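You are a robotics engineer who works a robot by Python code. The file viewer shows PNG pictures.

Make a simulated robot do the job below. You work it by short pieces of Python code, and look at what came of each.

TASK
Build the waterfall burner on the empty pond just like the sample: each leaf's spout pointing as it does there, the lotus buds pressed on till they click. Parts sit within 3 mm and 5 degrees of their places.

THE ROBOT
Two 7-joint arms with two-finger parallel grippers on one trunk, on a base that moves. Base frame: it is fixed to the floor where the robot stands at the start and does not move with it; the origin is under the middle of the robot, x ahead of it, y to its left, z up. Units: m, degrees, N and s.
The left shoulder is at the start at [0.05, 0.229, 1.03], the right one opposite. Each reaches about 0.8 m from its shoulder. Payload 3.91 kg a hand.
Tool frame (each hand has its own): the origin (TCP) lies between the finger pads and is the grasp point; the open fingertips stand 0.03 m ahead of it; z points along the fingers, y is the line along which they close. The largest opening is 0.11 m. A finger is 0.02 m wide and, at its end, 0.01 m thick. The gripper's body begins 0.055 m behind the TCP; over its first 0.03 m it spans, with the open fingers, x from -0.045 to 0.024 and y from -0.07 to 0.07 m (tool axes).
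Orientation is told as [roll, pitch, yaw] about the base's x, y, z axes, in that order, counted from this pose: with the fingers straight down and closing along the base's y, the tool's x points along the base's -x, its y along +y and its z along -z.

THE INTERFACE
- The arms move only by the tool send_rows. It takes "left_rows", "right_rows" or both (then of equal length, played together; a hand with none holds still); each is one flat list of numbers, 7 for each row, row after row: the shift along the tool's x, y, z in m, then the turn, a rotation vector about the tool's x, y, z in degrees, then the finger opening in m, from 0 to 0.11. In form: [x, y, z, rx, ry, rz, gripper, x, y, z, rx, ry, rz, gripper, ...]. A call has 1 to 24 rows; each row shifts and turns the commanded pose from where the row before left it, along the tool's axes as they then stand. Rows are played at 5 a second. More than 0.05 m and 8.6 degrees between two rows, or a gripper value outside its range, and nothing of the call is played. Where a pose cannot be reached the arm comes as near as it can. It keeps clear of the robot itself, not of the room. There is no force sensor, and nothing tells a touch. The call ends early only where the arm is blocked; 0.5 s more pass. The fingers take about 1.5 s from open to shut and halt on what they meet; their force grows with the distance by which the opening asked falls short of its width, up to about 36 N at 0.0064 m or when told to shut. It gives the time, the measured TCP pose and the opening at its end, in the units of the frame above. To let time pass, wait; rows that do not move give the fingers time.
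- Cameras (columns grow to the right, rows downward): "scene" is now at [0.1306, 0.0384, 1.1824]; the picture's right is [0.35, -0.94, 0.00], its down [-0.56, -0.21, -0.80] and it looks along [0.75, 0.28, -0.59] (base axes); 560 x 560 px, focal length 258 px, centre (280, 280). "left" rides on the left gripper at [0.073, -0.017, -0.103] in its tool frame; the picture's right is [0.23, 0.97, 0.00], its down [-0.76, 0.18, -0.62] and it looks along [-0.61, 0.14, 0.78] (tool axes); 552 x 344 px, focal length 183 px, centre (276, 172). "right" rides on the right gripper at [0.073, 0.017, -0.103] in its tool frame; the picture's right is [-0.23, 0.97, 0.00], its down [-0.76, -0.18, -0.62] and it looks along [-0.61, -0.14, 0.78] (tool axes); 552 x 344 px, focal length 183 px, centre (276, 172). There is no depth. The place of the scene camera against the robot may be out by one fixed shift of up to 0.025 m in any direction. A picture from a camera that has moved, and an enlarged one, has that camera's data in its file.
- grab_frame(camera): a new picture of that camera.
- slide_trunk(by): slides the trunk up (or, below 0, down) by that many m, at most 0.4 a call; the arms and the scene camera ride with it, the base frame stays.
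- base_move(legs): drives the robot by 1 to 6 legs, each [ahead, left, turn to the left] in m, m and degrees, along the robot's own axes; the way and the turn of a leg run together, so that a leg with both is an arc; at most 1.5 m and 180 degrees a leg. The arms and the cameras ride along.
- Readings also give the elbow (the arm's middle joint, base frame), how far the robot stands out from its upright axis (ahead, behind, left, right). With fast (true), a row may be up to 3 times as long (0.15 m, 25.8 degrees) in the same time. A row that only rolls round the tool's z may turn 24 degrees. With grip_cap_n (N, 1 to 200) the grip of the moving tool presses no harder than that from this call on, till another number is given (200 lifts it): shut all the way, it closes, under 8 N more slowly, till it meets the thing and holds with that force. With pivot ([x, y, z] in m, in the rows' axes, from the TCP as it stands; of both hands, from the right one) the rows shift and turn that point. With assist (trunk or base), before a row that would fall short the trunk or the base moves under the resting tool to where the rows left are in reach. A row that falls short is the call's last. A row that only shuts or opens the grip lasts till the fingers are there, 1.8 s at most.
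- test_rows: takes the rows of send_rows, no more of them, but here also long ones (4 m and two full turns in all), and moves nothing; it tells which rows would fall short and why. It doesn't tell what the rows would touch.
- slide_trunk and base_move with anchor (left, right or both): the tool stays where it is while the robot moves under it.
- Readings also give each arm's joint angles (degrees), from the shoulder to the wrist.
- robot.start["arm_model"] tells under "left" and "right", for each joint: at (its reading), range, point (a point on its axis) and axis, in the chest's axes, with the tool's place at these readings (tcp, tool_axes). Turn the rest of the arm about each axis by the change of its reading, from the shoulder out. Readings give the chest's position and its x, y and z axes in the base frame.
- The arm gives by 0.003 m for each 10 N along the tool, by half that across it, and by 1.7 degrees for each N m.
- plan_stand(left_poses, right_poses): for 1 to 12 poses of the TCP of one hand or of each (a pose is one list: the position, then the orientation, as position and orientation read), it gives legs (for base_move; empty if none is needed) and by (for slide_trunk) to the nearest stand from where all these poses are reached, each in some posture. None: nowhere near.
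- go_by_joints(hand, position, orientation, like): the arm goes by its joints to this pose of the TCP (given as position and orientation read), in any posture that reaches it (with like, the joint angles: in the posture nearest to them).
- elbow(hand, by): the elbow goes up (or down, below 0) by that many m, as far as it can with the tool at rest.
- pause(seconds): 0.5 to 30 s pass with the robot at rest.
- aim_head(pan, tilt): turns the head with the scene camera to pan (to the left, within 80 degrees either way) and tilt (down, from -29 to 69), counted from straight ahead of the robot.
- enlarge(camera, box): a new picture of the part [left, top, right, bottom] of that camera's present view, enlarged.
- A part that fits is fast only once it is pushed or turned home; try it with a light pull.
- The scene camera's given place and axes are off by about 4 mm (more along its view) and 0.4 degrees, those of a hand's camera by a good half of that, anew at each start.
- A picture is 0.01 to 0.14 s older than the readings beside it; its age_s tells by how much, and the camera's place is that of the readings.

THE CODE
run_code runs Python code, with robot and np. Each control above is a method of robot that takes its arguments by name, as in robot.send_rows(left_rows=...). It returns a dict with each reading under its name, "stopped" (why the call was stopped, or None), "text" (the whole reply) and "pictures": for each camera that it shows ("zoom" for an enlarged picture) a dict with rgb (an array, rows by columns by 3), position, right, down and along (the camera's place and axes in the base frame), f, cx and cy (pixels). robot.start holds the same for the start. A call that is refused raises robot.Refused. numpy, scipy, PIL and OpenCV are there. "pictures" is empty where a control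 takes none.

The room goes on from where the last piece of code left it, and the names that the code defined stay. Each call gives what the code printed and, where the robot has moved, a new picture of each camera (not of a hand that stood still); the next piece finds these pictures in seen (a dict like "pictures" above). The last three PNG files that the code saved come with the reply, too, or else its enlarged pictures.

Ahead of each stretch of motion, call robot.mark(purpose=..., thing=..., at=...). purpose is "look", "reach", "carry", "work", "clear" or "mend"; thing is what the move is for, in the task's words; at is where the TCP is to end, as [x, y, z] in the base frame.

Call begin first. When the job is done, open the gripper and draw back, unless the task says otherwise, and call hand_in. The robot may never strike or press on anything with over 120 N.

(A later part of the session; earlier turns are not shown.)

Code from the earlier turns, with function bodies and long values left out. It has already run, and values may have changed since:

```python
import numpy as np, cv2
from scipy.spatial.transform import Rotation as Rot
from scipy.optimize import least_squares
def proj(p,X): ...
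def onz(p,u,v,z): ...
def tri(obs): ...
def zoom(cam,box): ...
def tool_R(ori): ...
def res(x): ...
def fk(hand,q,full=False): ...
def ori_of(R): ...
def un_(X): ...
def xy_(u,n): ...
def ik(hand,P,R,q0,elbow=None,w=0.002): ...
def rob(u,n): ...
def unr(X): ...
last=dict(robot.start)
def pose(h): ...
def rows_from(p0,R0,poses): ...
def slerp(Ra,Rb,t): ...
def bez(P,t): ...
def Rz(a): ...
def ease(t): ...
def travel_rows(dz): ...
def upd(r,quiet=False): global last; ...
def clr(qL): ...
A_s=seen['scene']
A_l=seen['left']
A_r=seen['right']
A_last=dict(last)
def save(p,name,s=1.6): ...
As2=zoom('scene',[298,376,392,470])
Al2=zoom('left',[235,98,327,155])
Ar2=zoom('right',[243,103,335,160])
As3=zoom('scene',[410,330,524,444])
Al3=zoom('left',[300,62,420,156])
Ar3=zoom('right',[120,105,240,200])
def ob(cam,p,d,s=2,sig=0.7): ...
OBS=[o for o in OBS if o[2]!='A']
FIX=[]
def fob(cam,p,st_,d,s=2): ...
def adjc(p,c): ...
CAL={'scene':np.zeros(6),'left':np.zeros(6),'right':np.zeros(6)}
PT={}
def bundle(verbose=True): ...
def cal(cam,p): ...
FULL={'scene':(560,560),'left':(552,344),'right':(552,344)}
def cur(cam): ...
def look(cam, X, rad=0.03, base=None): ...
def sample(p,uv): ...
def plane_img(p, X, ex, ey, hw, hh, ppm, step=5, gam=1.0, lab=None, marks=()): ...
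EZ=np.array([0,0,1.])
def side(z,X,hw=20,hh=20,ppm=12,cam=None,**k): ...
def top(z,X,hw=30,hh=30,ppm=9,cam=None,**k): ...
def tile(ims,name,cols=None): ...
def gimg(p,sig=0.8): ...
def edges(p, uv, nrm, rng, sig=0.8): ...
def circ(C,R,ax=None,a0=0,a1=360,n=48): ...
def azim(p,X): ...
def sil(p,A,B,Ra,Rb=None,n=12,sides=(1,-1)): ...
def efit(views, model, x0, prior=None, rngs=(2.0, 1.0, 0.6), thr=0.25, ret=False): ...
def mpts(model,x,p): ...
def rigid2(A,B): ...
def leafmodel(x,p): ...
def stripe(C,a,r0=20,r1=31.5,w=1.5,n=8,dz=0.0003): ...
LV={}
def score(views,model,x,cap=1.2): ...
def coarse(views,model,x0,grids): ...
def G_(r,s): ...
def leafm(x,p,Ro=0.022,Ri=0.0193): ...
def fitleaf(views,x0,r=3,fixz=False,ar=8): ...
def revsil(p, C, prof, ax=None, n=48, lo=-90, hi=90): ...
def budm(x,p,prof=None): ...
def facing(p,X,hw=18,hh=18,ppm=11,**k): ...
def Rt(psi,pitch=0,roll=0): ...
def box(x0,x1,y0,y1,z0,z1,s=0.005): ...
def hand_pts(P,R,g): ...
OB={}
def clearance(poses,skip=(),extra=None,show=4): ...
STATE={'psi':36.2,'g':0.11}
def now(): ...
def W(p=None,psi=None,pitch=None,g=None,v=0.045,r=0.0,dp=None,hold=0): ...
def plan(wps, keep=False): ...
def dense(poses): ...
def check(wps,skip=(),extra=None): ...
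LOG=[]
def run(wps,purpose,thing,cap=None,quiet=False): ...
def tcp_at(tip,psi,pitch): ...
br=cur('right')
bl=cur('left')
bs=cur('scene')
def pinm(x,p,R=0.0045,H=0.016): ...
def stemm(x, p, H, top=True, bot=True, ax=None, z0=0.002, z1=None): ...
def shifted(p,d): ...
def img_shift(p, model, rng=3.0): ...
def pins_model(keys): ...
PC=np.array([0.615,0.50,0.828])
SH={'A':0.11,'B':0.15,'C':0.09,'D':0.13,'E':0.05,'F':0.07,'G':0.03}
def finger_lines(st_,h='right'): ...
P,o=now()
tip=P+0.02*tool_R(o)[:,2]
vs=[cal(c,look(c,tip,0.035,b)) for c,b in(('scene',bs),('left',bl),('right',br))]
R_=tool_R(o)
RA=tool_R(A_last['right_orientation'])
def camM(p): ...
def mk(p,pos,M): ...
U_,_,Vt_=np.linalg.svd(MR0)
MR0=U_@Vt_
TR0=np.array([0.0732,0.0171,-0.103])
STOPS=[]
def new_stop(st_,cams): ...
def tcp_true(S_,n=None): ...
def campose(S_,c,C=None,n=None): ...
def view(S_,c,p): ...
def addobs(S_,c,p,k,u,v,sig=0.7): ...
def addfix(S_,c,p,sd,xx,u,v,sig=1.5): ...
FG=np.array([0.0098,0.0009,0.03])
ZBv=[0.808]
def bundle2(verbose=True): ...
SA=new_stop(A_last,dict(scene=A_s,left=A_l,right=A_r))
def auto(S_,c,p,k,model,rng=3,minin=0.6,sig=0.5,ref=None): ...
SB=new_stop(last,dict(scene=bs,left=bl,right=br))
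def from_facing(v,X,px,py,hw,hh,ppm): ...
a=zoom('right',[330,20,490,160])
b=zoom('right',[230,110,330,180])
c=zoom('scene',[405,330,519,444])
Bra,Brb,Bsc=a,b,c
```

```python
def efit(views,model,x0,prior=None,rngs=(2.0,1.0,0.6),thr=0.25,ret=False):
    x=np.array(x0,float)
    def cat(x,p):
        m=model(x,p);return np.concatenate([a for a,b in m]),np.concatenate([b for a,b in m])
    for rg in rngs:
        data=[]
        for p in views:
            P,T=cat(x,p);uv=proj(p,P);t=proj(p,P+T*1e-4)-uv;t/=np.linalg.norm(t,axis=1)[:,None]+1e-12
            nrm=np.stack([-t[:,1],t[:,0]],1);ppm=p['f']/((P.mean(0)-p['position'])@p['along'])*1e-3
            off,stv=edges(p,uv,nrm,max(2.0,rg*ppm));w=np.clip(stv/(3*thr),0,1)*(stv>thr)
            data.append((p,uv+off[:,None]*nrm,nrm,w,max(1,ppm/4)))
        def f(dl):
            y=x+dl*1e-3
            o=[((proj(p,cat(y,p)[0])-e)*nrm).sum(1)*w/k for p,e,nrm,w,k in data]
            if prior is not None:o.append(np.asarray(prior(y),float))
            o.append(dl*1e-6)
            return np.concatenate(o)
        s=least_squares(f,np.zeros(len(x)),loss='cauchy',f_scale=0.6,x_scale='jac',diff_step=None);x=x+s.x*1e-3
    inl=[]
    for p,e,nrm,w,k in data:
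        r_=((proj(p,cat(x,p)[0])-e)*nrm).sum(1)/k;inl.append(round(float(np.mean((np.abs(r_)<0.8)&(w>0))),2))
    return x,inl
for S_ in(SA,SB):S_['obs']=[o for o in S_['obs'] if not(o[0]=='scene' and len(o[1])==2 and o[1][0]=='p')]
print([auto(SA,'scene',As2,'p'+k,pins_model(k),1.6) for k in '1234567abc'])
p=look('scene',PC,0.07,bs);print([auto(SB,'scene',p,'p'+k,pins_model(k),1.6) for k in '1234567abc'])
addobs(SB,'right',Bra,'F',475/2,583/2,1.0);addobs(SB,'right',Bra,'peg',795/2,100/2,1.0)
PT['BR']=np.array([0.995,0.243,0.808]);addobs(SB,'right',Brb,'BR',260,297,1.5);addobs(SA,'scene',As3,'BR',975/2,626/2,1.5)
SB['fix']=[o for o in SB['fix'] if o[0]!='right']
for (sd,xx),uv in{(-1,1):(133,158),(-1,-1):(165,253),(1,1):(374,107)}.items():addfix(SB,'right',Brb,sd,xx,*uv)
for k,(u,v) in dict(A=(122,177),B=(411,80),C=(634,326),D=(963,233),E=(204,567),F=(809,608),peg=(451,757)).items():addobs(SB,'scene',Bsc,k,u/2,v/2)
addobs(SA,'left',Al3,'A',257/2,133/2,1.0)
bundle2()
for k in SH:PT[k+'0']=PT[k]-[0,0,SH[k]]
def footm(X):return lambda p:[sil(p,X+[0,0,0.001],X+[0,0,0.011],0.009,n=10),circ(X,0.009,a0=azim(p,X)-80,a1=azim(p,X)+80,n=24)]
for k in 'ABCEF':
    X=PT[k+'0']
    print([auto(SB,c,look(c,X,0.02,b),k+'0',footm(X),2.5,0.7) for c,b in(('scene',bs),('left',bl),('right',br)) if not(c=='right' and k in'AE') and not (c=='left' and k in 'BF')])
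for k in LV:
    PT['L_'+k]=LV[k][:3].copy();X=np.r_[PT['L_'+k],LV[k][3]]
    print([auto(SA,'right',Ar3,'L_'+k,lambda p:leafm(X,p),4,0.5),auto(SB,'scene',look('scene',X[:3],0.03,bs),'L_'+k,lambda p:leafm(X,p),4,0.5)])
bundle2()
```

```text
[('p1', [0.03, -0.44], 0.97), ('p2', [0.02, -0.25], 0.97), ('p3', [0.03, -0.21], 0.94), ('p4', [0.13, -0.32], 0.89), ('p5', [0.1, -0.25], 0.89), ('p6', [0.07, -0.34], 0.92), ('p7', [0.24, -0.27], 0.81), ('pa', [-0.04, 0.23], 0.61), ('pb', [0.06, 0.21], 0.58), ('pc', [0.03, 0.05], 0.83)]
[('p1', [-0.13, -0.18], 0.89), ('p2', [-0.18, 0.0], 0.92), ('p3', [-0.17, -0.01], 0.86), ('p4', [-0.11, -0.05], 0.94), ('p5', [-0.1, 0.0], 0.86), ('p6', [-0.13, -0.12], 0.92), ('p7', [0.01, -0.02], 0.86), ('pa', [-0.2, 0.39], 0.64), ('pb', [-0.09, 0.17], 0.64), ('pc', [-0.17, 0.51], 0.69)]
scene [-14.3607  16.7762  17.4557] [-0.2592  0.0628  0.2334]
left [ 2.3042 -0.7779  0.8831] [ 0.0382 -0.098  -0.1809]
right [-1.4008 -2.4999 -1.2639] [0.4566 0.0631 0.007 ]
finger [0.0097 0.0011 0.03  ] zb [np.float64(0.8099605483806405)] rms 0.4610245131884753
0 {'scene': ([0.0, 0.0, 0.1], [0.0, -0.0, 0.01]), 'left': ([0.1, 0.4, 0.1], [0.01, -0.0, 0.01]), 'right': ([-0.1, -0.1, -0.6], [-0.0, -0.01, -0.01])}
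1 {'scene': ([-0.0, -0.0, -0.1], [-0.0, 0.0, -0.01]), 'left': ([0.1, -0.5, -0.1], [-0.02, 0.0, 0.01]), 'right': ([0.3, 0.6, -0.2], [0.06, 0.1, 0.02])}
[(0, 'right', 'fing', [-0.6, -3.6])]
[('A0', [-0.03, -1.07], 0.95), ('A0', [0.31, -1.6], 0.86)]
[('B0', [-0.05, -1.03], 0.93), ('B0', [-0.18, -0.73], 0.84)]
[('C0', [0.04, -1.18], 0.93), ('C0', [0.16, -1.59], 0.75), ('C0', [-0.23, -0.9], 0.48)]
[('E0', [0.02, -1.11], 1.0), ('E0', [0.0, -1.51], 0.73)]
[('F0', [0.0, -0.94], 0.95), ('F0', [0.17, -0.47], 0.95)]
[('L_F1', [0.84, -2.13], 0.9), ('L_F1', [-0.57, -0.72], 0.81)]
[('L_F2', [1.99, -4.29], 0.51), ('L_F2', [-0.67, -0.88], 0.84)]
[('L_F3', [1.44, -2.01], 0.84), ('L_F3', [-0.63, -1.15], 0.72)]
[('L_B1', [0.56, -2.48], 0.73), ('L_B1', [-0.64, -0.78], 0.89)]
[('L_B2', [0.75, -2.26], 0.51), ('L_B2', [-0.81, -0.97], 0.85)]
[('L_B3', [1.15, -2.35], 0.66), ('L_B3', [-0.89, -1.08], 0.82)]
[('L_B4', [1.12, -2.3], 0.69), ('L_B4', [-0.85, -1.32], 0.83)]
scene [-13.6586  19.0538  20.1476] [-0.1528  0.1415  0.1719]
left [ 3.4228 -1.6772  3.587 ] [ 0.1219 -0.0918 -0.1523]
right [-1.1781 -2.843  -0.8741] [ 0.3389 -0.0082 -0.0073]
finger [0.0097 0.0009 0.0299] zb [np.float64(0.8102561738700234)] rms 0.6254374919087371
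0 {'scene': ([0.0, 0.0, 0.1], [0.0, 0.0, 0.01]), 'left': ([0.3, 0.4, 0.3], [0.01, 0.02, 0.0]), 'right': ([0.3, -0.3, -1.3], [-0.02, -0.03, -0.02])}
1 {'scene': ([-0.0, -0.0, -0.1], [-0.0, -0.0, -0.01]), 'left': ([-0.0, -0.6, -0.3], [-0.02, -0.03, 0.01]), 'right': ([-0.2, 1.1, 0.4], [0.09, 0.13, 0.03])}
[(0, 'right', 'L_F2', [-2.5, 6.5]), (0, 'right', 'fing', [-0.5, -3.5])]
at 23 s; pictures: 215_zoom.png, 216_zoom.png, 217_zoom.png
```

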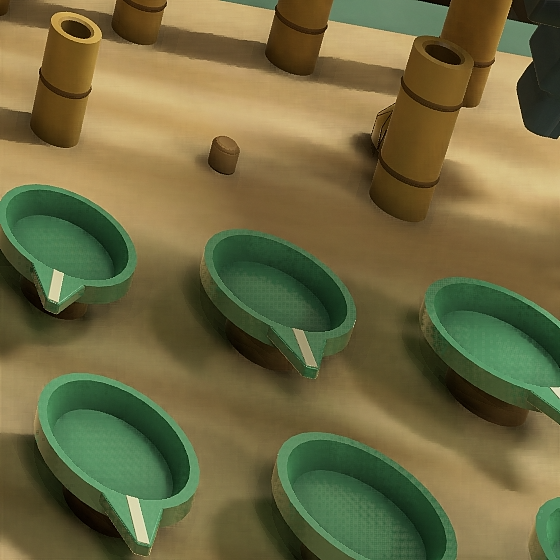

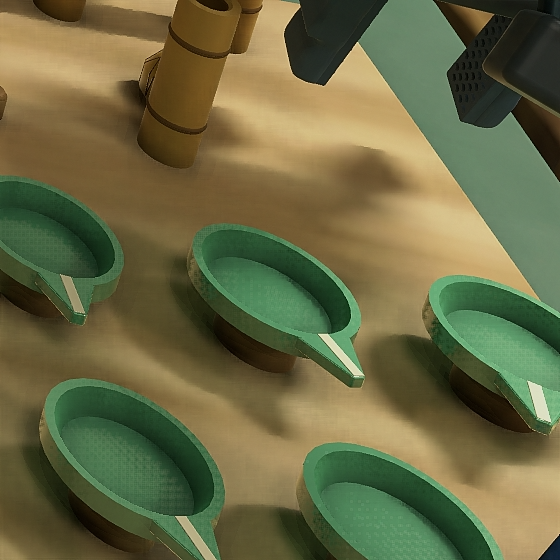

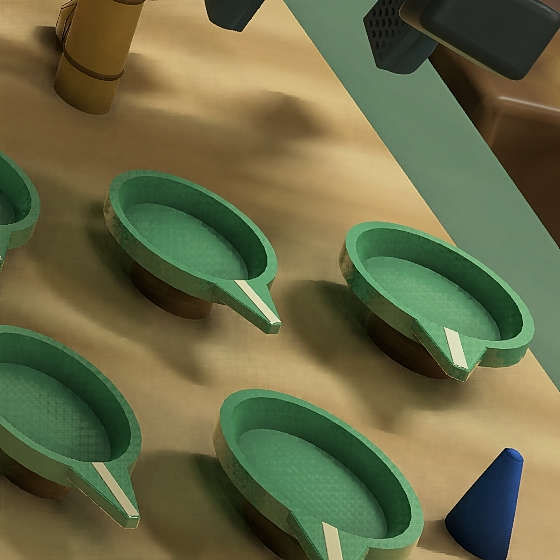

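```python
import inspect
src_b='''
def bundle2(verbose=True):
    names=sorted({o[1] for S_ in STOPS for o in S_['obs']});cams=['scene','left','right'];ns=len(STOPS)
    x0=np.r_[np.concatenate([CAL[c] for c in cams]),FG,ZBv[0],HH,np.concatenate([S_['n'][c] for S_ in STOPS for c in cams]),np.concatenate([PT[k] for k in names])]
    idx={k:i for i,k in enumerate(names)};pre=[]
    for S_ in STOPS:
        d_={}
        for c in cams:
            o=[o for o in S_['obs'] if o[0]==c];f_=[o for o in S_['fix'] if o[0]==c]
            d_[c]=(np.array([idx[a[1]] for a in o],int),np.array([a[2:] for a in o]).reshape(-1,3),np.array([a[1:] for a in f_],float).reshape(-1,5))
        pre.append(d_)
    def f(x,det=False):
        fg=x[18:21];zb=x[21];hh=x[22:24];N=x[24:24+18*ns].reshape(ns,3,6);P=x[24+18*ns:].reshape(-1,3);o=[];D=[]
        for si,S_ in enumerate(STOPS):
            tp,tR=tcp_true(S_,N[si,2])
            for ci,c in enumerate(cams):
                ii,ob_,fx=pre[si][c];pos,M=campose(S_,c,x[6*ci:6*ci+6],N[si,ci])
                if len(ii):
                    Q=(P[ii]-pos)@M;e=(Q[:,:2]/Q[:,2:]-ob_[:,:2])/ob_[:,2:];o.append(e.ravel())
                    if det:D+=[(si,c,names[i],ee) for i,ee in zip(ii,e)]
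                if len(fx):
                    X=tp+np.stack([fx[:,1]*fg[0],fx[:,0]*(S_['w']/2+fg[1]),0*fx[:,0]+fg[2]],1)@tR.T
                    Q=(X-pos)@M;e=(Q[:,:2]/Q[:,2:]-fx[:,2:4])/fx[:,4:];o.append(e.ravel())
                    if det:D+=[(si,c,'fing',ee) for ee in e]
                sg={'scene':(0.0003,0.03),'left':(0.0007,0.08),'right':(0.0008,0.08)}[c]
                o.append(np.r_[N[si,ci,:3]/sg[0],N[si,ci,3:]/np.radians(sg[1])])
            pos,M=S_['cams']['right'];o.append((tp+tR@TR0-pos)/0.0008);o.append(Rot.from_matrix(M@(tR@MR0).T).as_rotvec()/np.radians(0.08))
        o.append(np.r_[x[:3]/0.02,x[3:6]/np.radians(0.4),x[6:9]/0.0025,x[9:12]/np.radians(0.25),x[12:15]/0.0025,x[15:18]/np.radians(0.25),(fg-[0.0098,0.0005,0.03])/[0.0007,0.001,0.0005]])
        for grp in(['p%d'%i for i in range(1,8)],['pa','pb','pc']):
            zs=np.array([P[idx[k]][2] for k in grp]);o.append((zs-zs.mean())/0.0001)
        Hk={k:hh[0]+hh[1]*i for k,i in RANK.items()}
        o.append(np.array([(P[idx[k]][2]-zb-h)/0.0002 for k,h in Hk.items() if k in idx]))
        for k in Hk:
            if k in idx and k+'0' in idx:o.append((P[idx[k]]-P[idx[k+'0']]-[0,0,Hk[k]])/0.0002)
        zs=np.array([P[i][2] for k,i in idx.items() if k.startswith('L_')])
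        if len(zs):o.append((zs-zs.mean())/0.0002)
        return D if det else np.concatenate(o)
    s=least_squares(f,x0,x_scale=0.001,loss='soft_l1',max_nfev=40);x=s.x
    for i,c in enumerate(cams):CAL[c]=x[6*i:6*i+6]
    FG[:]=x[18:21];ZBv[0]=x[21];HH[:]=x[22:24];N=x[24:24+18*ns].reshape(ns,3,6)
    for si,S_ in enumerate(STOPS):
        for ci,c in enumerate(cams):S_['n'][c]=N[si,ci].copy()
    PT.update(dict(zip(names,x[24+18*ns:].reshape(-1,3).copy())))
    if verbose:
        for c in cams:print(c,CAL[c][:3]*1000,np.degrees(CAL[c][3:]))
        print('finger',FG,'zb',ZBv,'H',HH*1e3,'rms',np.sqrt(np.mean(s.fun**2)))
        for si,S_ in enumerate(STOPS):print(si,{c:((S_['n'][c][:3]*1e3).round(1).tolist(),np.degrees(S_['n'][c][3:]).round(2).tolist()) for c in cams})
        print([(a,b,c,e.round(1).tolist()) for a,b,c,e in f(x,True) if np.abs(e).max()>2.2])
'''
exec(src_b);HH=np.array([0.0314,0.02]);RANK=dict(G=0,E=1,F=2,C=3,A=4,D=5,B=6)
SA['obs']=[o for o in SA['obs'] if not(o[0]=='right' and o[1]=='L_F2')];SA['fix']=SA['fix'][:-1]
bundle2()
ZB=float(ZBv[0]);SH={k:HH[0]+HH[1]*i for k,i in RANK.items()}
for k in['p1','p7','pc','A','B','C','D','E','F','G','cup','cone','L_F1','L_B4']:print(k,PT[k])
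vr=view(SB,'right',look('right',[0.882,0.29,0.82],0.02,br))
X=onz(view(SB,'right',Bra),229/2,433/2,ZB+0.012);X[2]=ZB
x=coarse([vr],budm,X,{0:G_(3,0.5),1:G_(3,0.5)});x,inl=efit([vr],budm,x,prior=lambda y:[(y[2]-ZB)*1e5],rngs=(1,0.7));print(x,inl,x-PT['F0']);Yb=x
vl=view(SB,'left',look('left',x+[0,0,.01],0.02,bl));vs_=view(SB,'scene',look('scene',x+[0,0,.01],0.02,bs))
tile([facing(v,x+[0,0,0.012],22,20,10,marks=mpts(budm,x,v),gam=0.7) for v in(vr,vl,vs_)],'a.png')
```

```text
scene [-14.1319  16.5658  18.1363] [-0.2987  0.0758  0.2321]
left [ 2.632  -0.9441  1.2981] [ 0.0533 -0.1018 -0.1753]
right [-1.2222 -2.3665 -1.3075] [ 0.4873  0.0105 -0.0289]
finger [0.0097 0.0011 0.03  ] zb [np.float64(0.8088029183946089)] H [31.4305 19.9467] rms 0.391624702914346
0 {'scene': ([-0.0, 0.1, 0.1], [0.0, -0.0, 0.01]), 'left': ([0.1, 0.4, 0.2], [0.01, 0.01, 0.0]), 'right': ([-0.1, -0.1, -0.5], [-0.0, -0.02, -0.01])}
1 {'scene': ([0.0, -0.1, -0.1], [-0.0, 0.0, -0.01]), 'left': ([0.0, -0.6, -0.1], [-0.01, -0.01, 0.01]), 'right': ([0.2, 0.5, -0.3], [0.04, 0.12, 0.02])}
[]
p1 [0.5592 0.5334 0.8384]
p7 [0.635  0.4277 0.8385]
pc [0.6079 0.4792 0.8303]
A [0.8664 0.4378 0.92  ]
B [0.8918 0.3836 0.96  ]
C [0.9173 0.3295 0.9001]
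D [0.9423 0.2751 0.94  ]
E [0.805  0.3925 0.8602]
F [0.8559 0.2842 0.8801]
G [0.4731 0.6976 0.8403]
cup [0.3984 0.8096 0.8302]
cone [0.7405 0.1769 0.8425]
L_F1 [0.6495 0.3359 0.8368]
L_B4 [0.8055 0.1912 0.8368]
[0.8853 0.2856 0.8088] [0.35] [0.0293 0.0014 0.    ]
at 23 s; pictures: a.png
```

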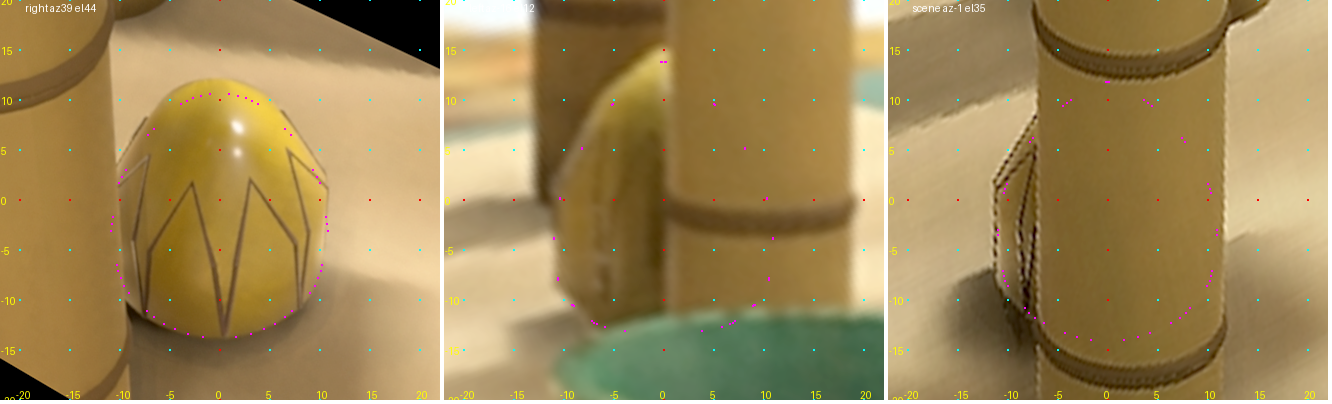

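```python
BUD=np.array([[0,8.0],[1.2,9.0],[2.8,10.0],[8,10.4],[13.5,10.4],[18,8.3],[23,5.2],[27.6,0.3]])*1e-3
ZP=float(PT['p1'][2]-0.016)
for k in 'ABCDEFG':OB[k]=[*PT[k][:2],0.0095,ZB,PT[k][2]]
for k in LV:
    LV[k][:3]=PT['L_'+k]
LV['F2'][:3]=(LV['F1'][:3]+LV['F3'][:3])/2
for k in LV:
    OB[k]=[*LV[k][:2],0.022,ZB,0.837];a=np.radians(LV[k][3]);OB[k+'s']=[LV[k][0]+0.027*np.cos(a),LV[k][1]+0.027*np.sin(a),0.006,0.829,0.837]
OB['cup']=[*PT['cup'][:2],0.0145,ZB,0.8302];OB['cone']=[*PT['cone'][:2],0.005,ZB,0.843];OB['peg']=[*PT['peg'][:2],0.0045,ZB,0.819]
for k in '1234567':OB['p'+k]=[*PT['p'+k][:2],0.0045,ZP,ZP+0.016]
for k in 'abc':OB['p'+k]=[*PT['p'+k][:2],0.003,ZP,ZP+0.008]
OB['yellow']=[*Yb[:2],0.011,ZB,ZB+0.028]
for pit in(-10,-13):
    psi=3;T=tcp_at(Yb+[0.001,0,0.0052],psi,pit)
    wps=[W(p=T+[0.002,-0.035,0.055],psi=psi,pitch=pit,v=0.03,r=0.02),W(p=T+[0.001,0,0.05],v=0.02,r=0.015),W(p=T+[0,0,0.028],v=0.015)]
    check(wps);check(wps+[W(p=T,v=0.01),W(g=0.02)],skip=('yellow',))
```

```text
5 rows; every row is in reach {'F': 9.0, 'yellow': 9.3, 'D': 16.4, 'C': 17.0}
9 rows; every row is in reach {'F': 3.1, 'board': 3.5, 'C': 4.6, 'D': 16.4}
5 rows; every row is in reach {'F': 8.1, 'yellow': 9.2, 'C': 17.0, 'D': 21.2}
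9 rows; every row is in reach {'F': 1.0, 'board': 3.0, 'C': 6.9, 'D': 21.2}
at 23 s; pictures: scene
```

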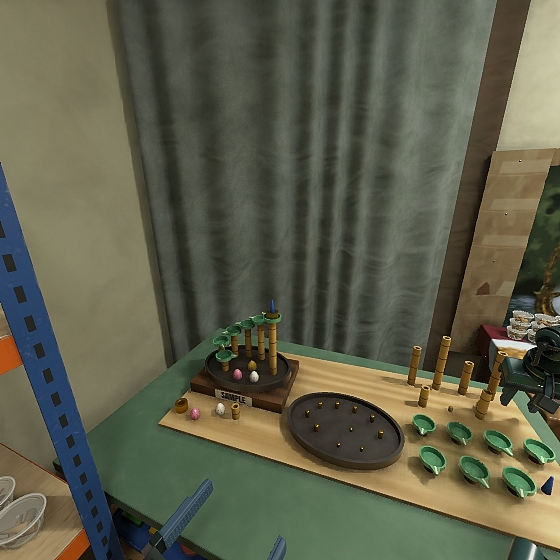

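```python
psi=3;pit=-11;T=tcp_at(Yb+[0.0025,0,0.005],psi,pit)
wps=[W(p=T+[0.002,-0.035,0.055],psi=psi,pitch=pit,v=0.025,r=0.02),W(p=T+[0.001,0,0.05],v=0.02,r=0.015),W(p=T+[0,0,0.028],v=0.012)]
ok,c=check(wps)
if ok:r=run(wps,'reach','yellow lotus bud')
def snap():
    global bs,bl,br,SN
    bs,bl,br=cur('scene'),cur('left'),cur('right')
    SN=new_stop(last,dict(scene=bs,left=bl,right=br));STOPS.pop();return SN
def vw(c,X,rad=0.02):return view(SN,c,look(c,X,rad,{'scene':bs,'left':bl,'right':br}[c]))
snap()
vr=vw('right',Yb+[0,0,0.02],0.035)
print(img_shift(vr,lambda p:budm(Yb,p),3)[:2]);vf=vw('right',PT['F'],0.02);print(img_shift(vf,lambda p:stemm(PT['F0'],p,SH['F'],bot=False,z0=0.05),3)[:2])
vs_=vw('scene',Yb+[0,0,0.03],0.04);vl=vw('left',Yb+[0,0,0.03],0.04)
tile([facing(v,Yb+[0,0,0.025],36,36,6,marks=mpts(budm,Yb,v)+finger_lines(last),gam=0.7) for v in(vr,vl,vs_)],'a.png')
```

```text
6 rows; every row is in reach {'yellow': 9.0, 'F': 9.9, 'C': 15.4, 'D': 16.5}
t 24.8 rows 6 tcp [0.8856 0.2874 0.8715] [0.1, -10.7, 3.1] err mm [3.5 2.1 0.2] w 0.0382 q [102.1, 104.8, -111.4, 70.6, -97.4, 72.2, -133.9] chest [0.1104, 0.1737, 1.1328]
(array([-1.72, -0.27]), 0.29)
(array([-0.64, -0.1 ]), 0.64)
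at 25 s; pictures: scene, right, a.png
```

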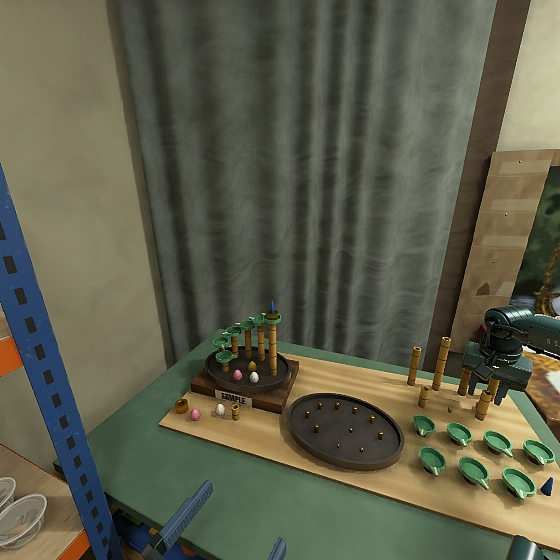

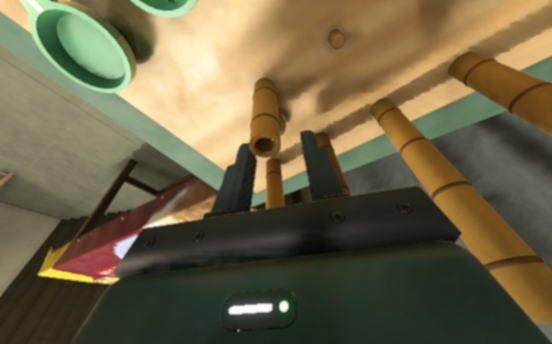

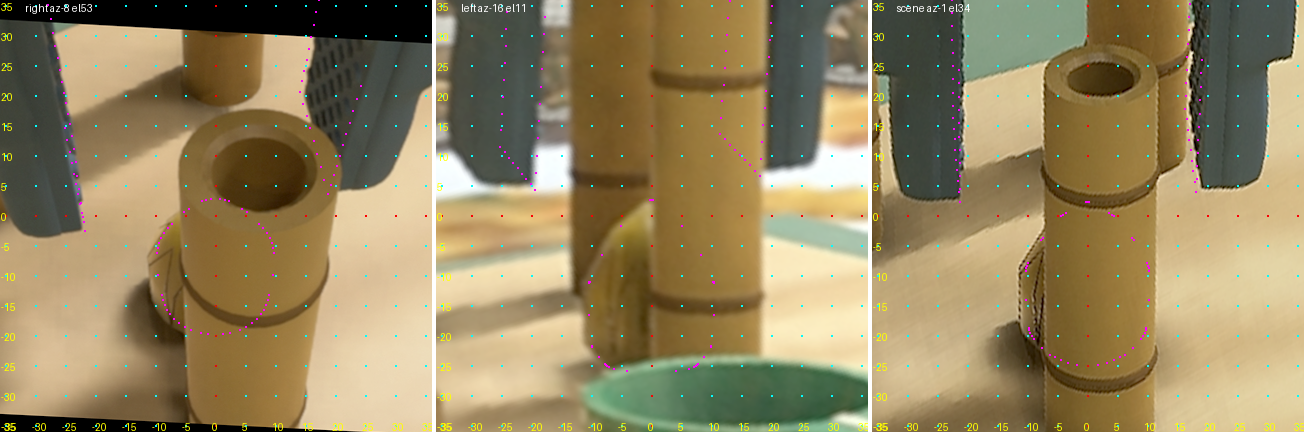

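```python
T=tcp_at(Yb+[0.0025,0.0003,0.005],psi,pit)
r=run([W(p=T+[0,0,0.012],psi=psi,pitch=pit,v=0.009,r=0.005),W(p=T,v=0.006)],'reach','yellow lotus bud')
snap();print(clearance([(now()[0],tool_R(now()[1]),0.02)],skip=('yellow',)))
vr=vw('right',Yb+[0,0,0.02],0.035);vs_=vw('scene',Yb+[0,0,0.03],0.04);vl=vw('left',Yb+[0,0,0.03],0.04)
tile([facing(v,Yb+[0,0,0.025],36,36,6,marks=mpts(budm,Yb,v)+finger_lines(last),gam=0.7) for v in(vr,vl,vs_)],'a.png')
```

```text
t 25.9 rows 4 tcp [0.882  0.29   0.8423] [0.2, -10.7, 3.2] err mm [-0.1  4.4 -1. ] w 0.0382 q [100.3, 103.7, -116.6, 70.1, -94.6, 66.1, -132.9] chest [0.1105, 0.1738, 1.1327]
{'F': 0.4, 'board': 2.1, 'C': 3.8, 'D': 15.9}
at 26 s; pictures: scene, right, a.png
```

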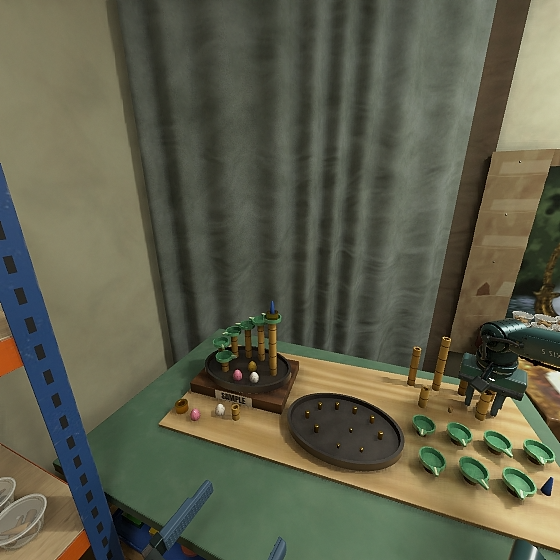

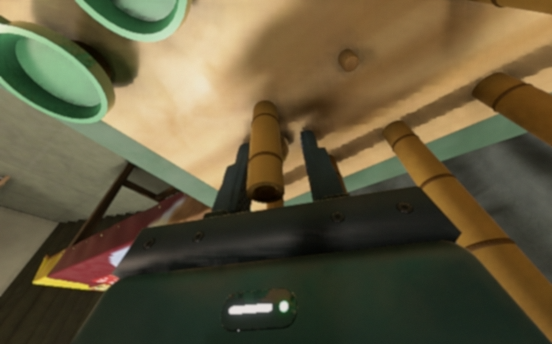

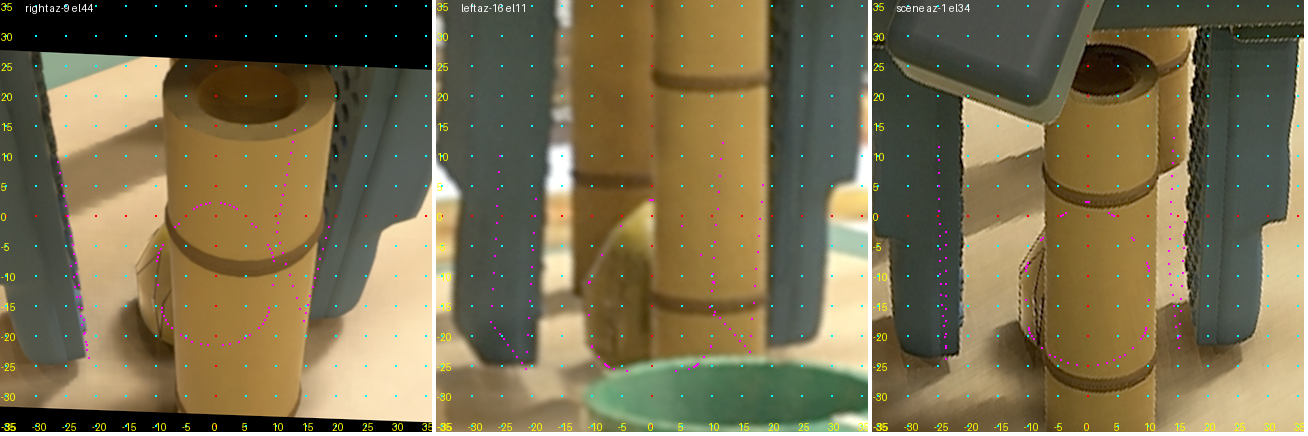

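```python
def fk_world(st_,h='right'):
    P,R=fk(h,st_[h+'_joint angles']);Cx=np.array(st_['chest axes']).T
    return np.array(st_['chest position'])+Cx@P,Cx@R
def cam_tcp(p):
    R=camM(p)@MR0.T;return np.array(p['position'])-R@TR0,R
print('chest axes',last['chest axes'],last['robot x, y, heading'])
for nm,st_,p in(('A',A_last,A_r),('now',last,br)):
    P,R=fk_world(st_);Pc,Rc=cam_tcp(p)
    print(nm,'read',st_['right_position'],st_['right_orientation'],'fk',P,np.round(ori_of(R),2),'cam',Pc,np.round(ori_of(Rc),2))
Pc,Rc=cam_tcp(dict(position=SB['cams']['right'][0],right=SB['cams']['right'][1][:,0],down=SB['cams']['right'][1][:,1],along=SB['cams']['right'][1][:,2]));print('B cam',Pc,np.round(ori_of(Rc),2),'read',SB['P'],'vision',tcp_true(SB)[0])
# vision: right camera against known features
def pegm(p):
    C=PT['peg'];return [revsil(p,C-[0,0,0.01],np.array([[0,0.005],[0.0085,0.005],[0.01,0.0038]]),n=32)]
feats=[(PT['F']-[0,0,0.03],0.04,lambda p:stemm(PT['F0'],p,SH['F'])),(PT['peg'],0.012,pegm),(PT['C0']+[0,0,0.02],0.03,lambda p:stemm(PT['C0'],p,SH['C'],top=False,z1=0.04)),(LV['B3'][:3],0.03,lambda p:leafm(LV['B3'],p)),(LV['B4'][:3],0.03,lambda p:leafm(LV['B4'],p))]
for X,rad,m in feats:
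    v=vw('right',X,rad);print(img_shift(v,m,4)[:2],np.degrees(np.arctan2(*(X-v['position'])[1::-1])))
print([ (l[0][:3].round(4),l[1]) for l in LOG])
```

```text
chest axes [[0.1554, 0.9879, 0.0], [-0.9879, 0.1554, 0.0001], [0.0001, 0.0, 1.0]] [0.1135, 0.1692, 80.9]
A read [0.5131, 0.4281, 1.098] [0.0, 0.4, 36.2] fk [0.5117 0.4295 1.0971] [-0.09  0.41 36.25] cam [0.5133 0.4274 1.097 ] [-0.04  0.39 36.15]
now read [0.882, 0.29, 0.8423] [0.2, -10.7, 3.2] fk [0.882  0.2885 0.8433] [  0.08 -10.6    3.21] cam [0.8821 0.2886 0.842 ] [  0.27 -10.65   3.21]
B cam [0.8956 0.2271 0.8719] [  0.06 -20.27  17.92] read [0.8954 0.2252 0.8726] vision [0.8956 0.2257 0.8723]
(array([-2.58, -0.34]), 0.66) -13.711867411104512
(array([-1.57,  1.38]), 0.44) 41.562882608635256
(array([-2.34,  0.28]), 0.41) 12.404892780644998
Traceback (most recent call last):
  File "code45", line 17, in <module>
    v=vw('right',X,rad);print(img_shift(v,m,4)[:2],np.degrees(np.arctan2(*(X-v['position'])[1::-1])))
  File "code43", line 10, in vw
    def vw(c,X,rad=0.02):return view(SN,c,look(c,X,rad,{'scene':bs,'left':bl,'right':br}[c]))
                                          ~~~~^^^^^^^^^^^^^^^^^^^^^^^^^^^^^^^^^^^^^^^^^^^^^^
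  File "code28", line 14, in look
    z=robot.enlarge(camera=cam,box=[int(l),int(t),min(W,int(np.ceil(int(l)+w))),min(H,int(np.ceil(int(t)+h)))])['pictures']['zoom']
      ~~~~~~~~~~~~~^^^^^^^^^^^^^^^^^^^^^^^^^^^^^^^^^^^^^^^^^^^^^^^^^^^^^^^^^^^^^^^^^^^^^^^^^^^^^^^^^^^^^^^^^^^^
Refused: -192 is not a number from 0 to 552
at 26 s; pictures: 244_zoom.png, 245_zoom.png, 246_zoom.png
```

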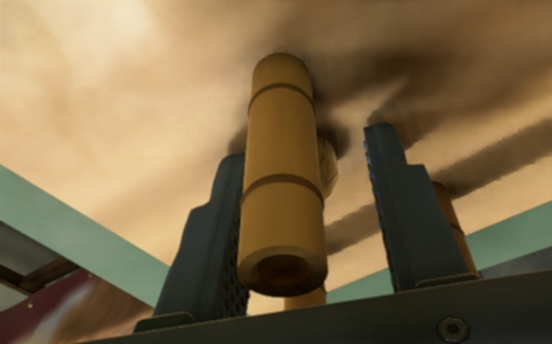

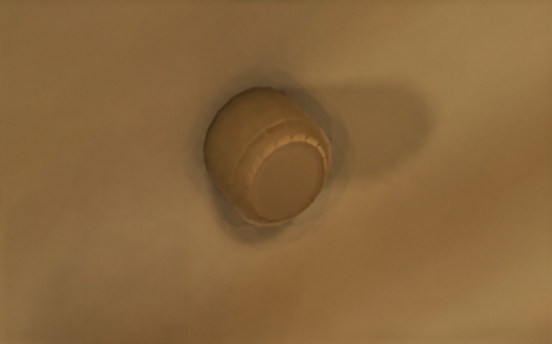

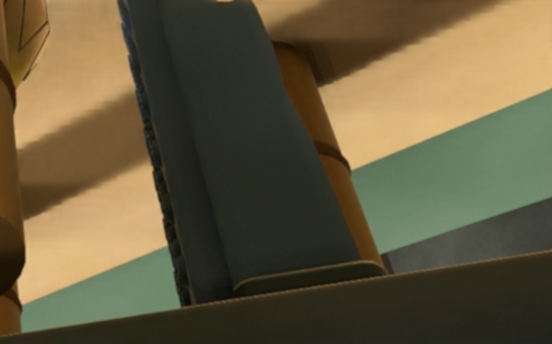

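```python
CMD=np.array([0.8832,0.2873,0.8425,0.0,-10.9,3.0,0.038]);BIAS=np.array([-0.0010,0.0,0.0])
def now():return CMD[:3]+BIAS,list(CMD[3:6])
def fused(st_,p):
    P1,R1=fk_world(st_);P2,R2_=cam_tcp(p);P3,R3=np.array(st_['right_position']),tool_R(st_['right_orientation'])
    return 0.25*P1+0.5*P2+0.25*P3,Rot.from_matrix([R1,R2_,R3]).mean([0.25,0.5,0.25]).as_matrix()
def run(wps,purpose,thing,cap=None):
    global CMD
    poses,end=plan(wps);P0,o=now();rows=rows_from(P0,tool_R(o),poses)
    robot.mark(purpose=purpose,thing=thing,at=[round(float(v),4) for v in end[:3]])
    n=len(poses);parts=-(-n//24);per=-(-n//parts)
    for i in range(parts):
        kw={} if cap is None else {'grip_cap_n':cap}
        r=upd(robot.send_rows(right_rows=rows[7*per*i:7*per*(i+1)],**kw),quiet=True)
        if r['stopped']:print('STOPPED',r['text']);break
    CMD=end.copy();CMD[:3]-=BIAS;STATE['psi']=end[5];STATE['g']=end[6]
    snap()
    o=np.array(ori_of(SN['R']));o[2]+=360*round((end[5]-o[2])/360)
    LOG.append(dict(cmd=CMD.copy(),S=SN,st=dict(last)))
    print('t',r['time'],'rows',n,'goal',end[:3],'fused-goal mm',((SN['P']-end[:3])*1e3).round(1),'ori err',(o-end[3:6]).round(2),'w',r['right_gripper_width'],'q',r['right_joint angles'])
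    return r
def snap():
    global bs,bl,br,SN
    bs,bl,br=cur('scene'),cur('left'),cur('right')
    SN=new_stop(last,dict(scene=bs,left=bl,right=br));STOPS.pop();SN['P'],SN['R']=fused(last,br);return SN
def look(cam,X,rad=0.03,base=None):
    base=base or cur(cam);p=cal(cam,base);W_,H=FULL[cam];X=np.asarray(X,float)
    pts=proj(p,X+rad*np.array([[1,0,0],[-1,0,0],[0,1,0],[0,-1,0],[0,0,1],[0,0,-1]]))
    c=proj(p,X);hw,hh=np.abs(pts-c).max(0)
    k=max(1.0,min(6.0,W_/(2*hw),H/(2*hh)));w,h=W_/k,H/k
    l=np.clip(c[0]-w/2,0,W_-w);t=np.clip(c[1]-h/2,0,H-h)
    z=robot.enlarge(camera=cam,box=[int(l),int(t),min(W_,int(np.ceil(int(l)+w))),min(H,int(np.ceil(int(t)+h)))])['pictures']['zoom']
    z['cam']=cam;return z
def flines(S_=None):
    S_=S_ or SN;P,R=tcp_true(S_);w=S_['w'];o=[]
    for s in(1,-1):
        y=s*(w/2+FG[1])
        for x in(-FG[0],FG[0]):o.append(P+np.array([[x,y,z] for z in np.linspace(0.005,0.03,9)])@R.T)
        o.append(P+np.array([[x,y,0.03] for x in np.linspace(-FG[0],FG[0],7)])@R.T)
    return o
def held_pts(R_,z0,z1,C):  # upright cylinder with base centre C (world) as tool-frame points, at the commanded pose
    P,o=now();Q=np.concatenate([circ(C+[0,0,z],R_,n=16)[0] for z in np.linspace(z0,z1,max(2,int((z1-z0)/0.008)+1))]);return (Q-P)@tool_R(o)
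P0=now()[0];Tg=P0+[0,-0.0013,0]
off=Tg-np.r_[Yb[0],Tg[1],ZB]   # TCP minus bud foot
H=np.r_[PT['pc'][:2],ZP+0.008+0.007]+off
wps=[W(p=Tg,v=0.01),W(g=0.0),W(p=Tg+[0,0,0.10],v=0.025,r=0.03),W(p=H+[0,0,0.075],r=0.035),W(p=H+[0,0,0.02],v=0.018,r=0.005),W(p=H,v=0.007)]
poses,_=plan(wps);print(len(poses))
print(clearance([(p,R,0.02) for p,R,g in dense(poses)],skip=('yellow',),extra=held_pts(0.011,0,0.02,Yb),show=6))
ok,c=check(wps,skip=('yellow',))
if ok:r=run(wps,'carry','yellow lotus bud',cap=12)
```

```text
19
{'board': -0.0, 'F': 2.9, 'C': 4.0, 'pc': 9.4, 'D': 16.2, 'pb': 23.9}
19 rows; every row is in reach {'F': -0.7, 'board': 2.3, 'C': 4.0, 'pc': 10.0}
t 31.4 rows 19 goal [0.6048 0.4792 0.8711] fused-goal mm [-0.1  0.  -0.2] ori err [-0.16 -0.04  0.18] w 0.0211 q [87.8, 82.5, -101.8, 111.7, -106.1, 80.8, -70.2]
at 31 s; pictures: scene, right
```

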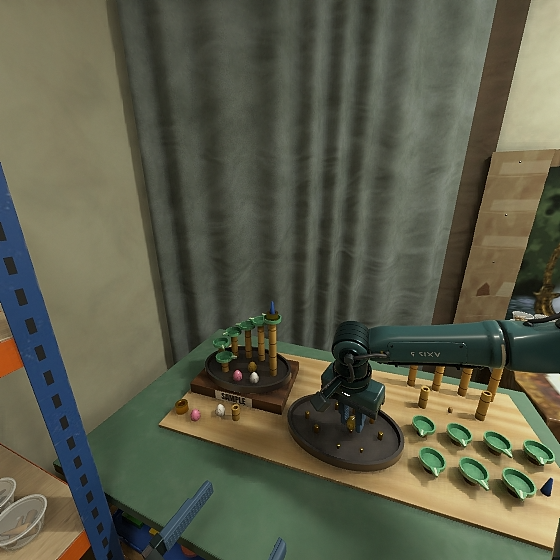

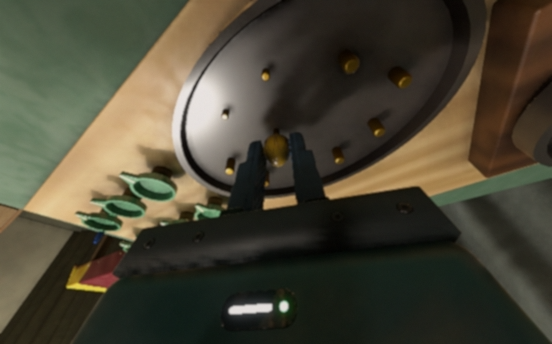

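```python
def register(c,items,rng=2.4,rad=None,prior=0.002,verbose=True):
    # items: list of (centre, radius, model); shifts this stop's camera so that the known features fit
    S_=SN;vs=[];ms={}
    for X,r_,m in items:
        v=vw(c,X,r_);v['m']=m;vs.append(v)
    X=np.mean([i[0] for i in items],0);d=X-vs[0]['position'];d/=np.linalg.norm(d);e1=np.cross(d,EZ);e1/=np.linalg.norm(e1);e2=np.cross(e1,d);E=np.stack([e1,e2,d],1)
    mm=lambda x,q:[(a-E@x,b) for a,b in q['m'](q)]
    x=coarse(vs,mm,[0,0,0],{0:G_(rng,0.4),1:G_(rng,0.4)})
    x,inl=efit(vs,mm,x,prior=lambda y:[y[2]/prior*(1 if c=='right' else 4)],rngs=(1.0,0.7,0.6))
    S_['n'][c][:3]+=E@x
    if verbose:print(' reg',c,(E@x*1e3).round(2),inl)
    return inl
def pin_items(keys):return [(PT['p'+k]-[0,0,0.005],0.012,pins_model(k)) for k in keys]
def pins_item(keys):
    P=np.array([PT['p'+k] for k in keys]);X=(P.max(0)+P.min(0))/2-[0,0,0.005];return [(X,np.linalg.norm(P-X,axis=1).max()+0.012,pins_model(keys))]
register('left',pins_item('1237ab'));register('scene',pins_item('127ab'));register('right',pin_items('1234ab'))
P,R=tcp_true(SN);print('tcp',P,'vs goal',((P-now()[0])*1e3).round(2))
B0=P-off
Vv=[vw(c,B0+[0,0,0.005],0.025) for c in('left','scene','right')]
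x=coarse(Vv,budm,B0,{0:G_(2,0.5),1:G_(2,0.5),2:G_(1.5,0.5)});x,inl=efit(Vv,budm,x,rngs=(1,0.7));print('bud',x,inl,'off pin mm',((x-PT['pc'])*1e3).round(2))
tile([facing(v,x+[0,0,0.005],20,27,11,marks=mpts(budm,x,v)+[a for a,b in pins_model('c')(v)],gam=0.6) for v in Vv],'a.png')
```

```text
reg left [-0.02 -0.59 -0.14] [0.88]
 reg scene [ 0.02 -0.07 -0.18] [0.88]
 reg right [ 0.3  -0.57  0.29] [0.67, 0.72, 0.72, 0.81, 0.67, 0.83]
tcp [0.6051 0.4787 0.8711] vs goal [ 0.23 -0.54  0.06]
bud [0.6085 0.4789 0.8371] [0.96, 0.35, 0.23] off pin mm [ 0.62 -0.29  6.8 ]
at 31 s; pictures: a.png
```

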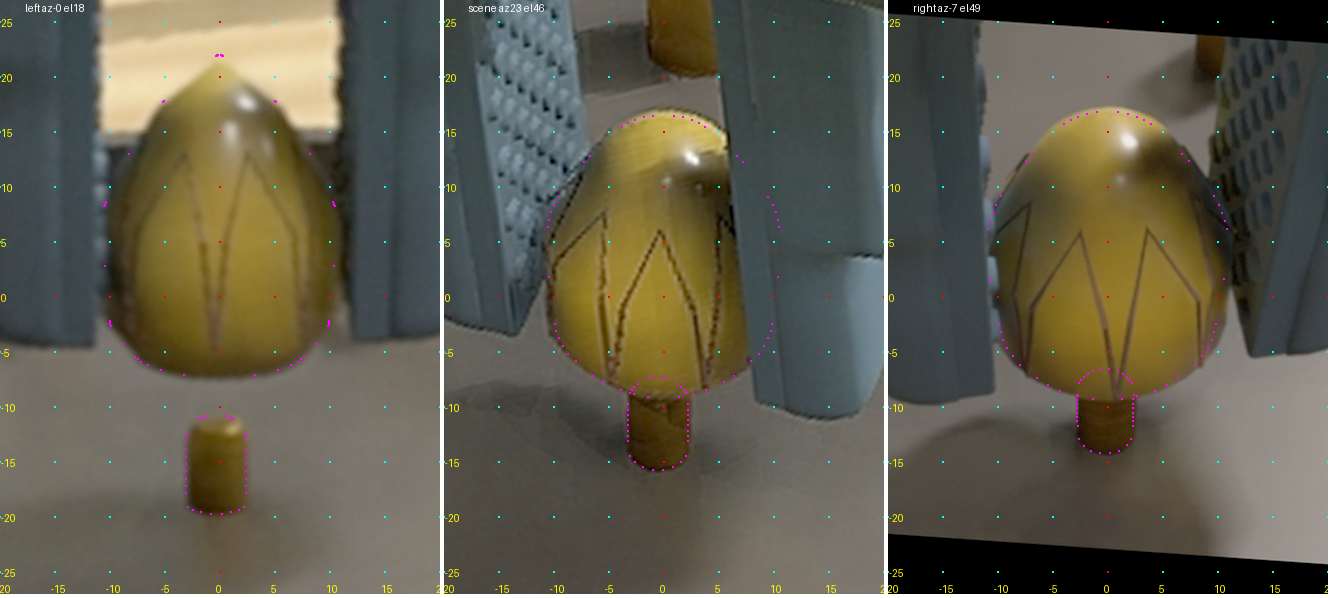

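```python
def meas_bud(guess,pin,regs=('1237ab','127ab','1234ab'),name='a.png',cams=('left','scene','right')):
    register('left',pins_item(regs[0]));register('scene',pins_item(regs[1]));register('right',pin_items(regs[2]))
    P,R=tcp_true(SN);print('tcp vs goal',((P-now()[0])*1e3).round(2))
    g=P-guess
    Vv=[vw(c,g+[0,0,0.007],0.025) for c in cams]
    x=coarse(Vv,budm,g,{0:G_(1.5,0.5),1:G_(1.5,0.5),2:G_(2,0.5)});x,inl=efit(Vv,budm,x,rngs=(1,0.7))
    print('bud',inl,'off pin mm',((x-PT['p'+pin])*1e3).round(2)[:2],'above floor',round((x[2]-ZP)*1e3,2),'tcp-bud',((P-x)*1e3).round(2))
    tile([facing(v,np.r_[PT['p'+pin][:2],ZP+0.014],18,22,10,marks=mpts(budm,x,v),gam=0.6) for v in Vv],name)
    return x,P-x
off=P-x
r=run([W(dp=[-0.0006,0.0003,-0.004],v=0.004),W(dp=[0,0,-0.0065],v=0.0025)],'carry','yellow lotus bud')
x,o2=meas_bud(off,'c')
```

```text
t 32.5 rows 4 goal [0.6042 0.4795 0.8606] fused-goal mm [-0.   0.   0.8] ori err [-0.13  0.02  0.24] w 0.0211 q [86.5, 82.1, -102.4, 111.3, -106.9, 79.1, -69.7]
 reg left [-0.08 -0.62 -0.11] [0.88]
 reg scene [ 0.08 -0.07 -0.17] [0.89]
 reg right [ 0.21 -1.12 -0.98] [0.61, 0.72, 0.75, 0.89, 0.61, 0.86]
tcp vs goal [ 0.21 -1.1  -0.16]
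bud [0.83, 0.48, 0.42] off pin mm [ 0.74 -0.78] above floor 3.81 tcp-bud [-4.22 -0.02 34.23]
at 33 s; pictures: scene, right, a.png
```

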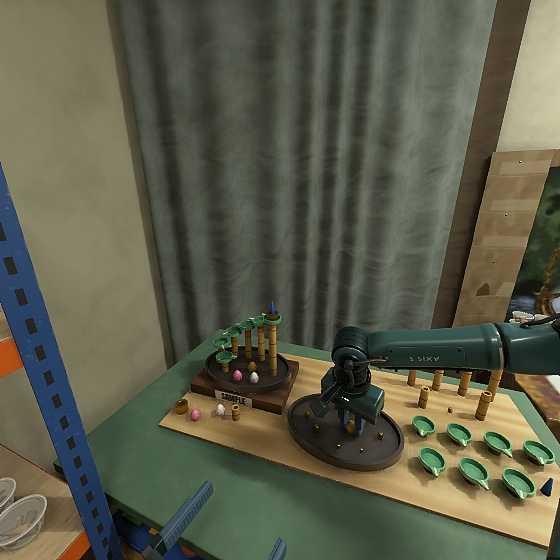

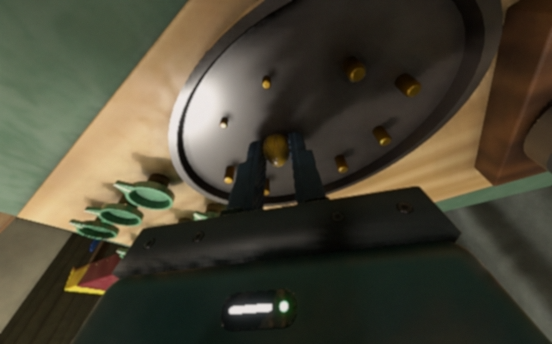

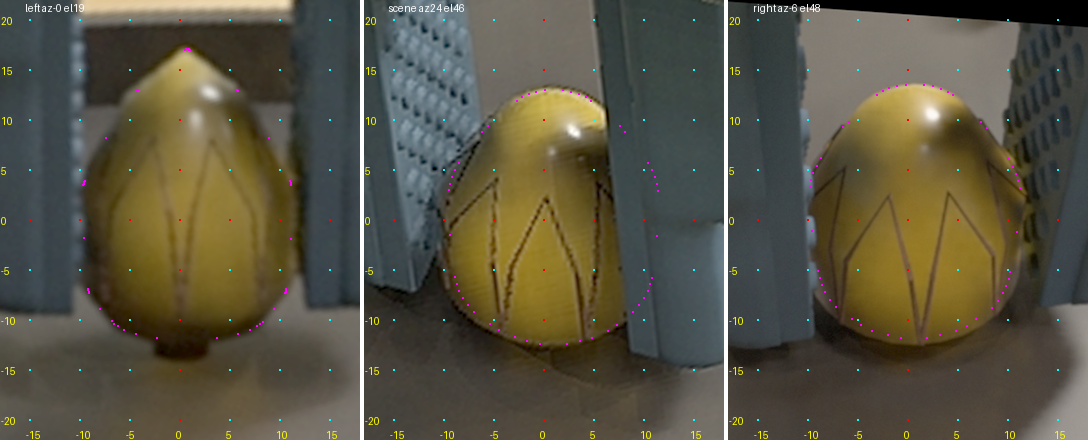

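```python
r=run([W(dp=[-0.0005,0.0007,-0.002],v=0.003),W(dp=[0,0,-0.007],v=0.0018,hold=1)],'work','yellow lotus bud',cap=36)
x,o2=meas_bud(off,'c')
```

```text
t 33.8 rows 6 goal [0.6037 0.4802 0.8516] fused-goal mm [ 0.3 -0.2  5.9] ori err [-0.01 -0.22  0.19] w 0.0207 q [85.8, 81.7, -102.5, 110.9, -107.4, 78.4, -69.4]
 reg left [-0.04 -0.6  -0.12] [0.9]
 reg scene [ 0.05 -0.14 -0.23] [0.84]
 reg right [ 0.06 -1.15 -0.69] [0.58, 0.75, 0.72, 0.72, 0.61, 0.86]
tcp vs goal [ 0.39 -1.37  5.21]
bud [0.75, 0.56, 0.42] off pin mm [ 0.56 -0.39] above floor 0.08 tcp-bud [-4.35  0.02 34.32]
at 34 s; pictures: scene, right, a.png
```

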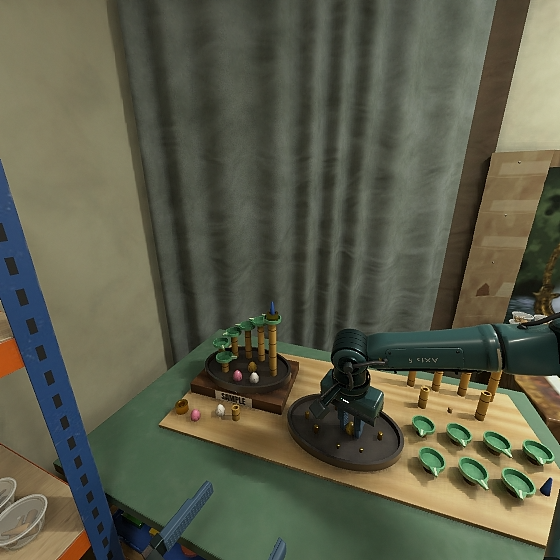

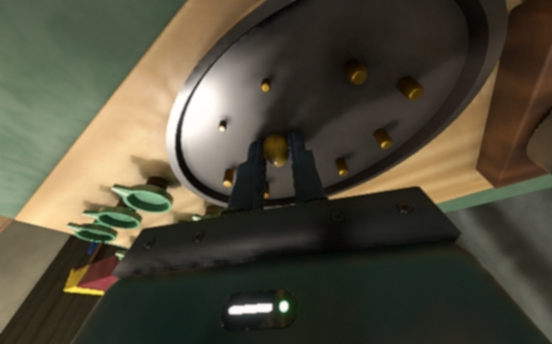

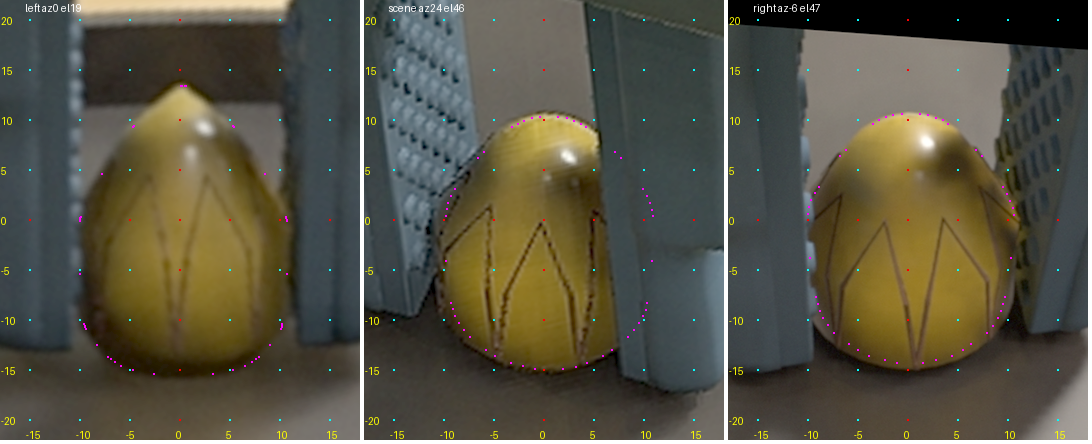

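```python
r=run([W(dp=[0,0,0.005],v=0.005)],'work','yellow lotus bud')
r=run([W(dp=[0,0,0.004],v=0.002)],'work','yellow lotus bud',cap=2.5)
x,o2=meas_bud(off+[0,0,0.002],'c')
```

```text
t 34.3 rows 1 goal [0.6037 0.4802 0.8566] fused-goal mm [-0.5 -0.6  0.1] ori err [ 0.04 -0.07  0.25] w 0.0207 q [85.8, 82.0, -102.4, 111.3, -107.4, 78.5, -69.4]
t 35.2 rows 2 goal [0.6037 0.4802 0.8606] fused-goal mm [-0.1 -0.1 -0.5] ori err [-0.03  0.12 -0.15] w 0.022 q [86.1, 82.1, -102.0, 111.3, -106.9, 79.1, -69.4]
 reg left [-0.05 -0.44 -0.17] [0.85]
 reg scene [ 0.1   0.06 -0.21] [0.87]
 reg right [ 0.69 -1.23 -0.19] [0.36, 0.81, 0.72, 0.92, 0.5, 0.78]
tcp vs goal [ 0.6  -1.35 -0.64]
bud [0.81, 0.48, 0.4] off pin mm [ 0.75 -0.16] above floor -0.02 tcp-bud [-4.33 -0.19 37.58]
at 35 s; pictures: scene, right, a.png
```

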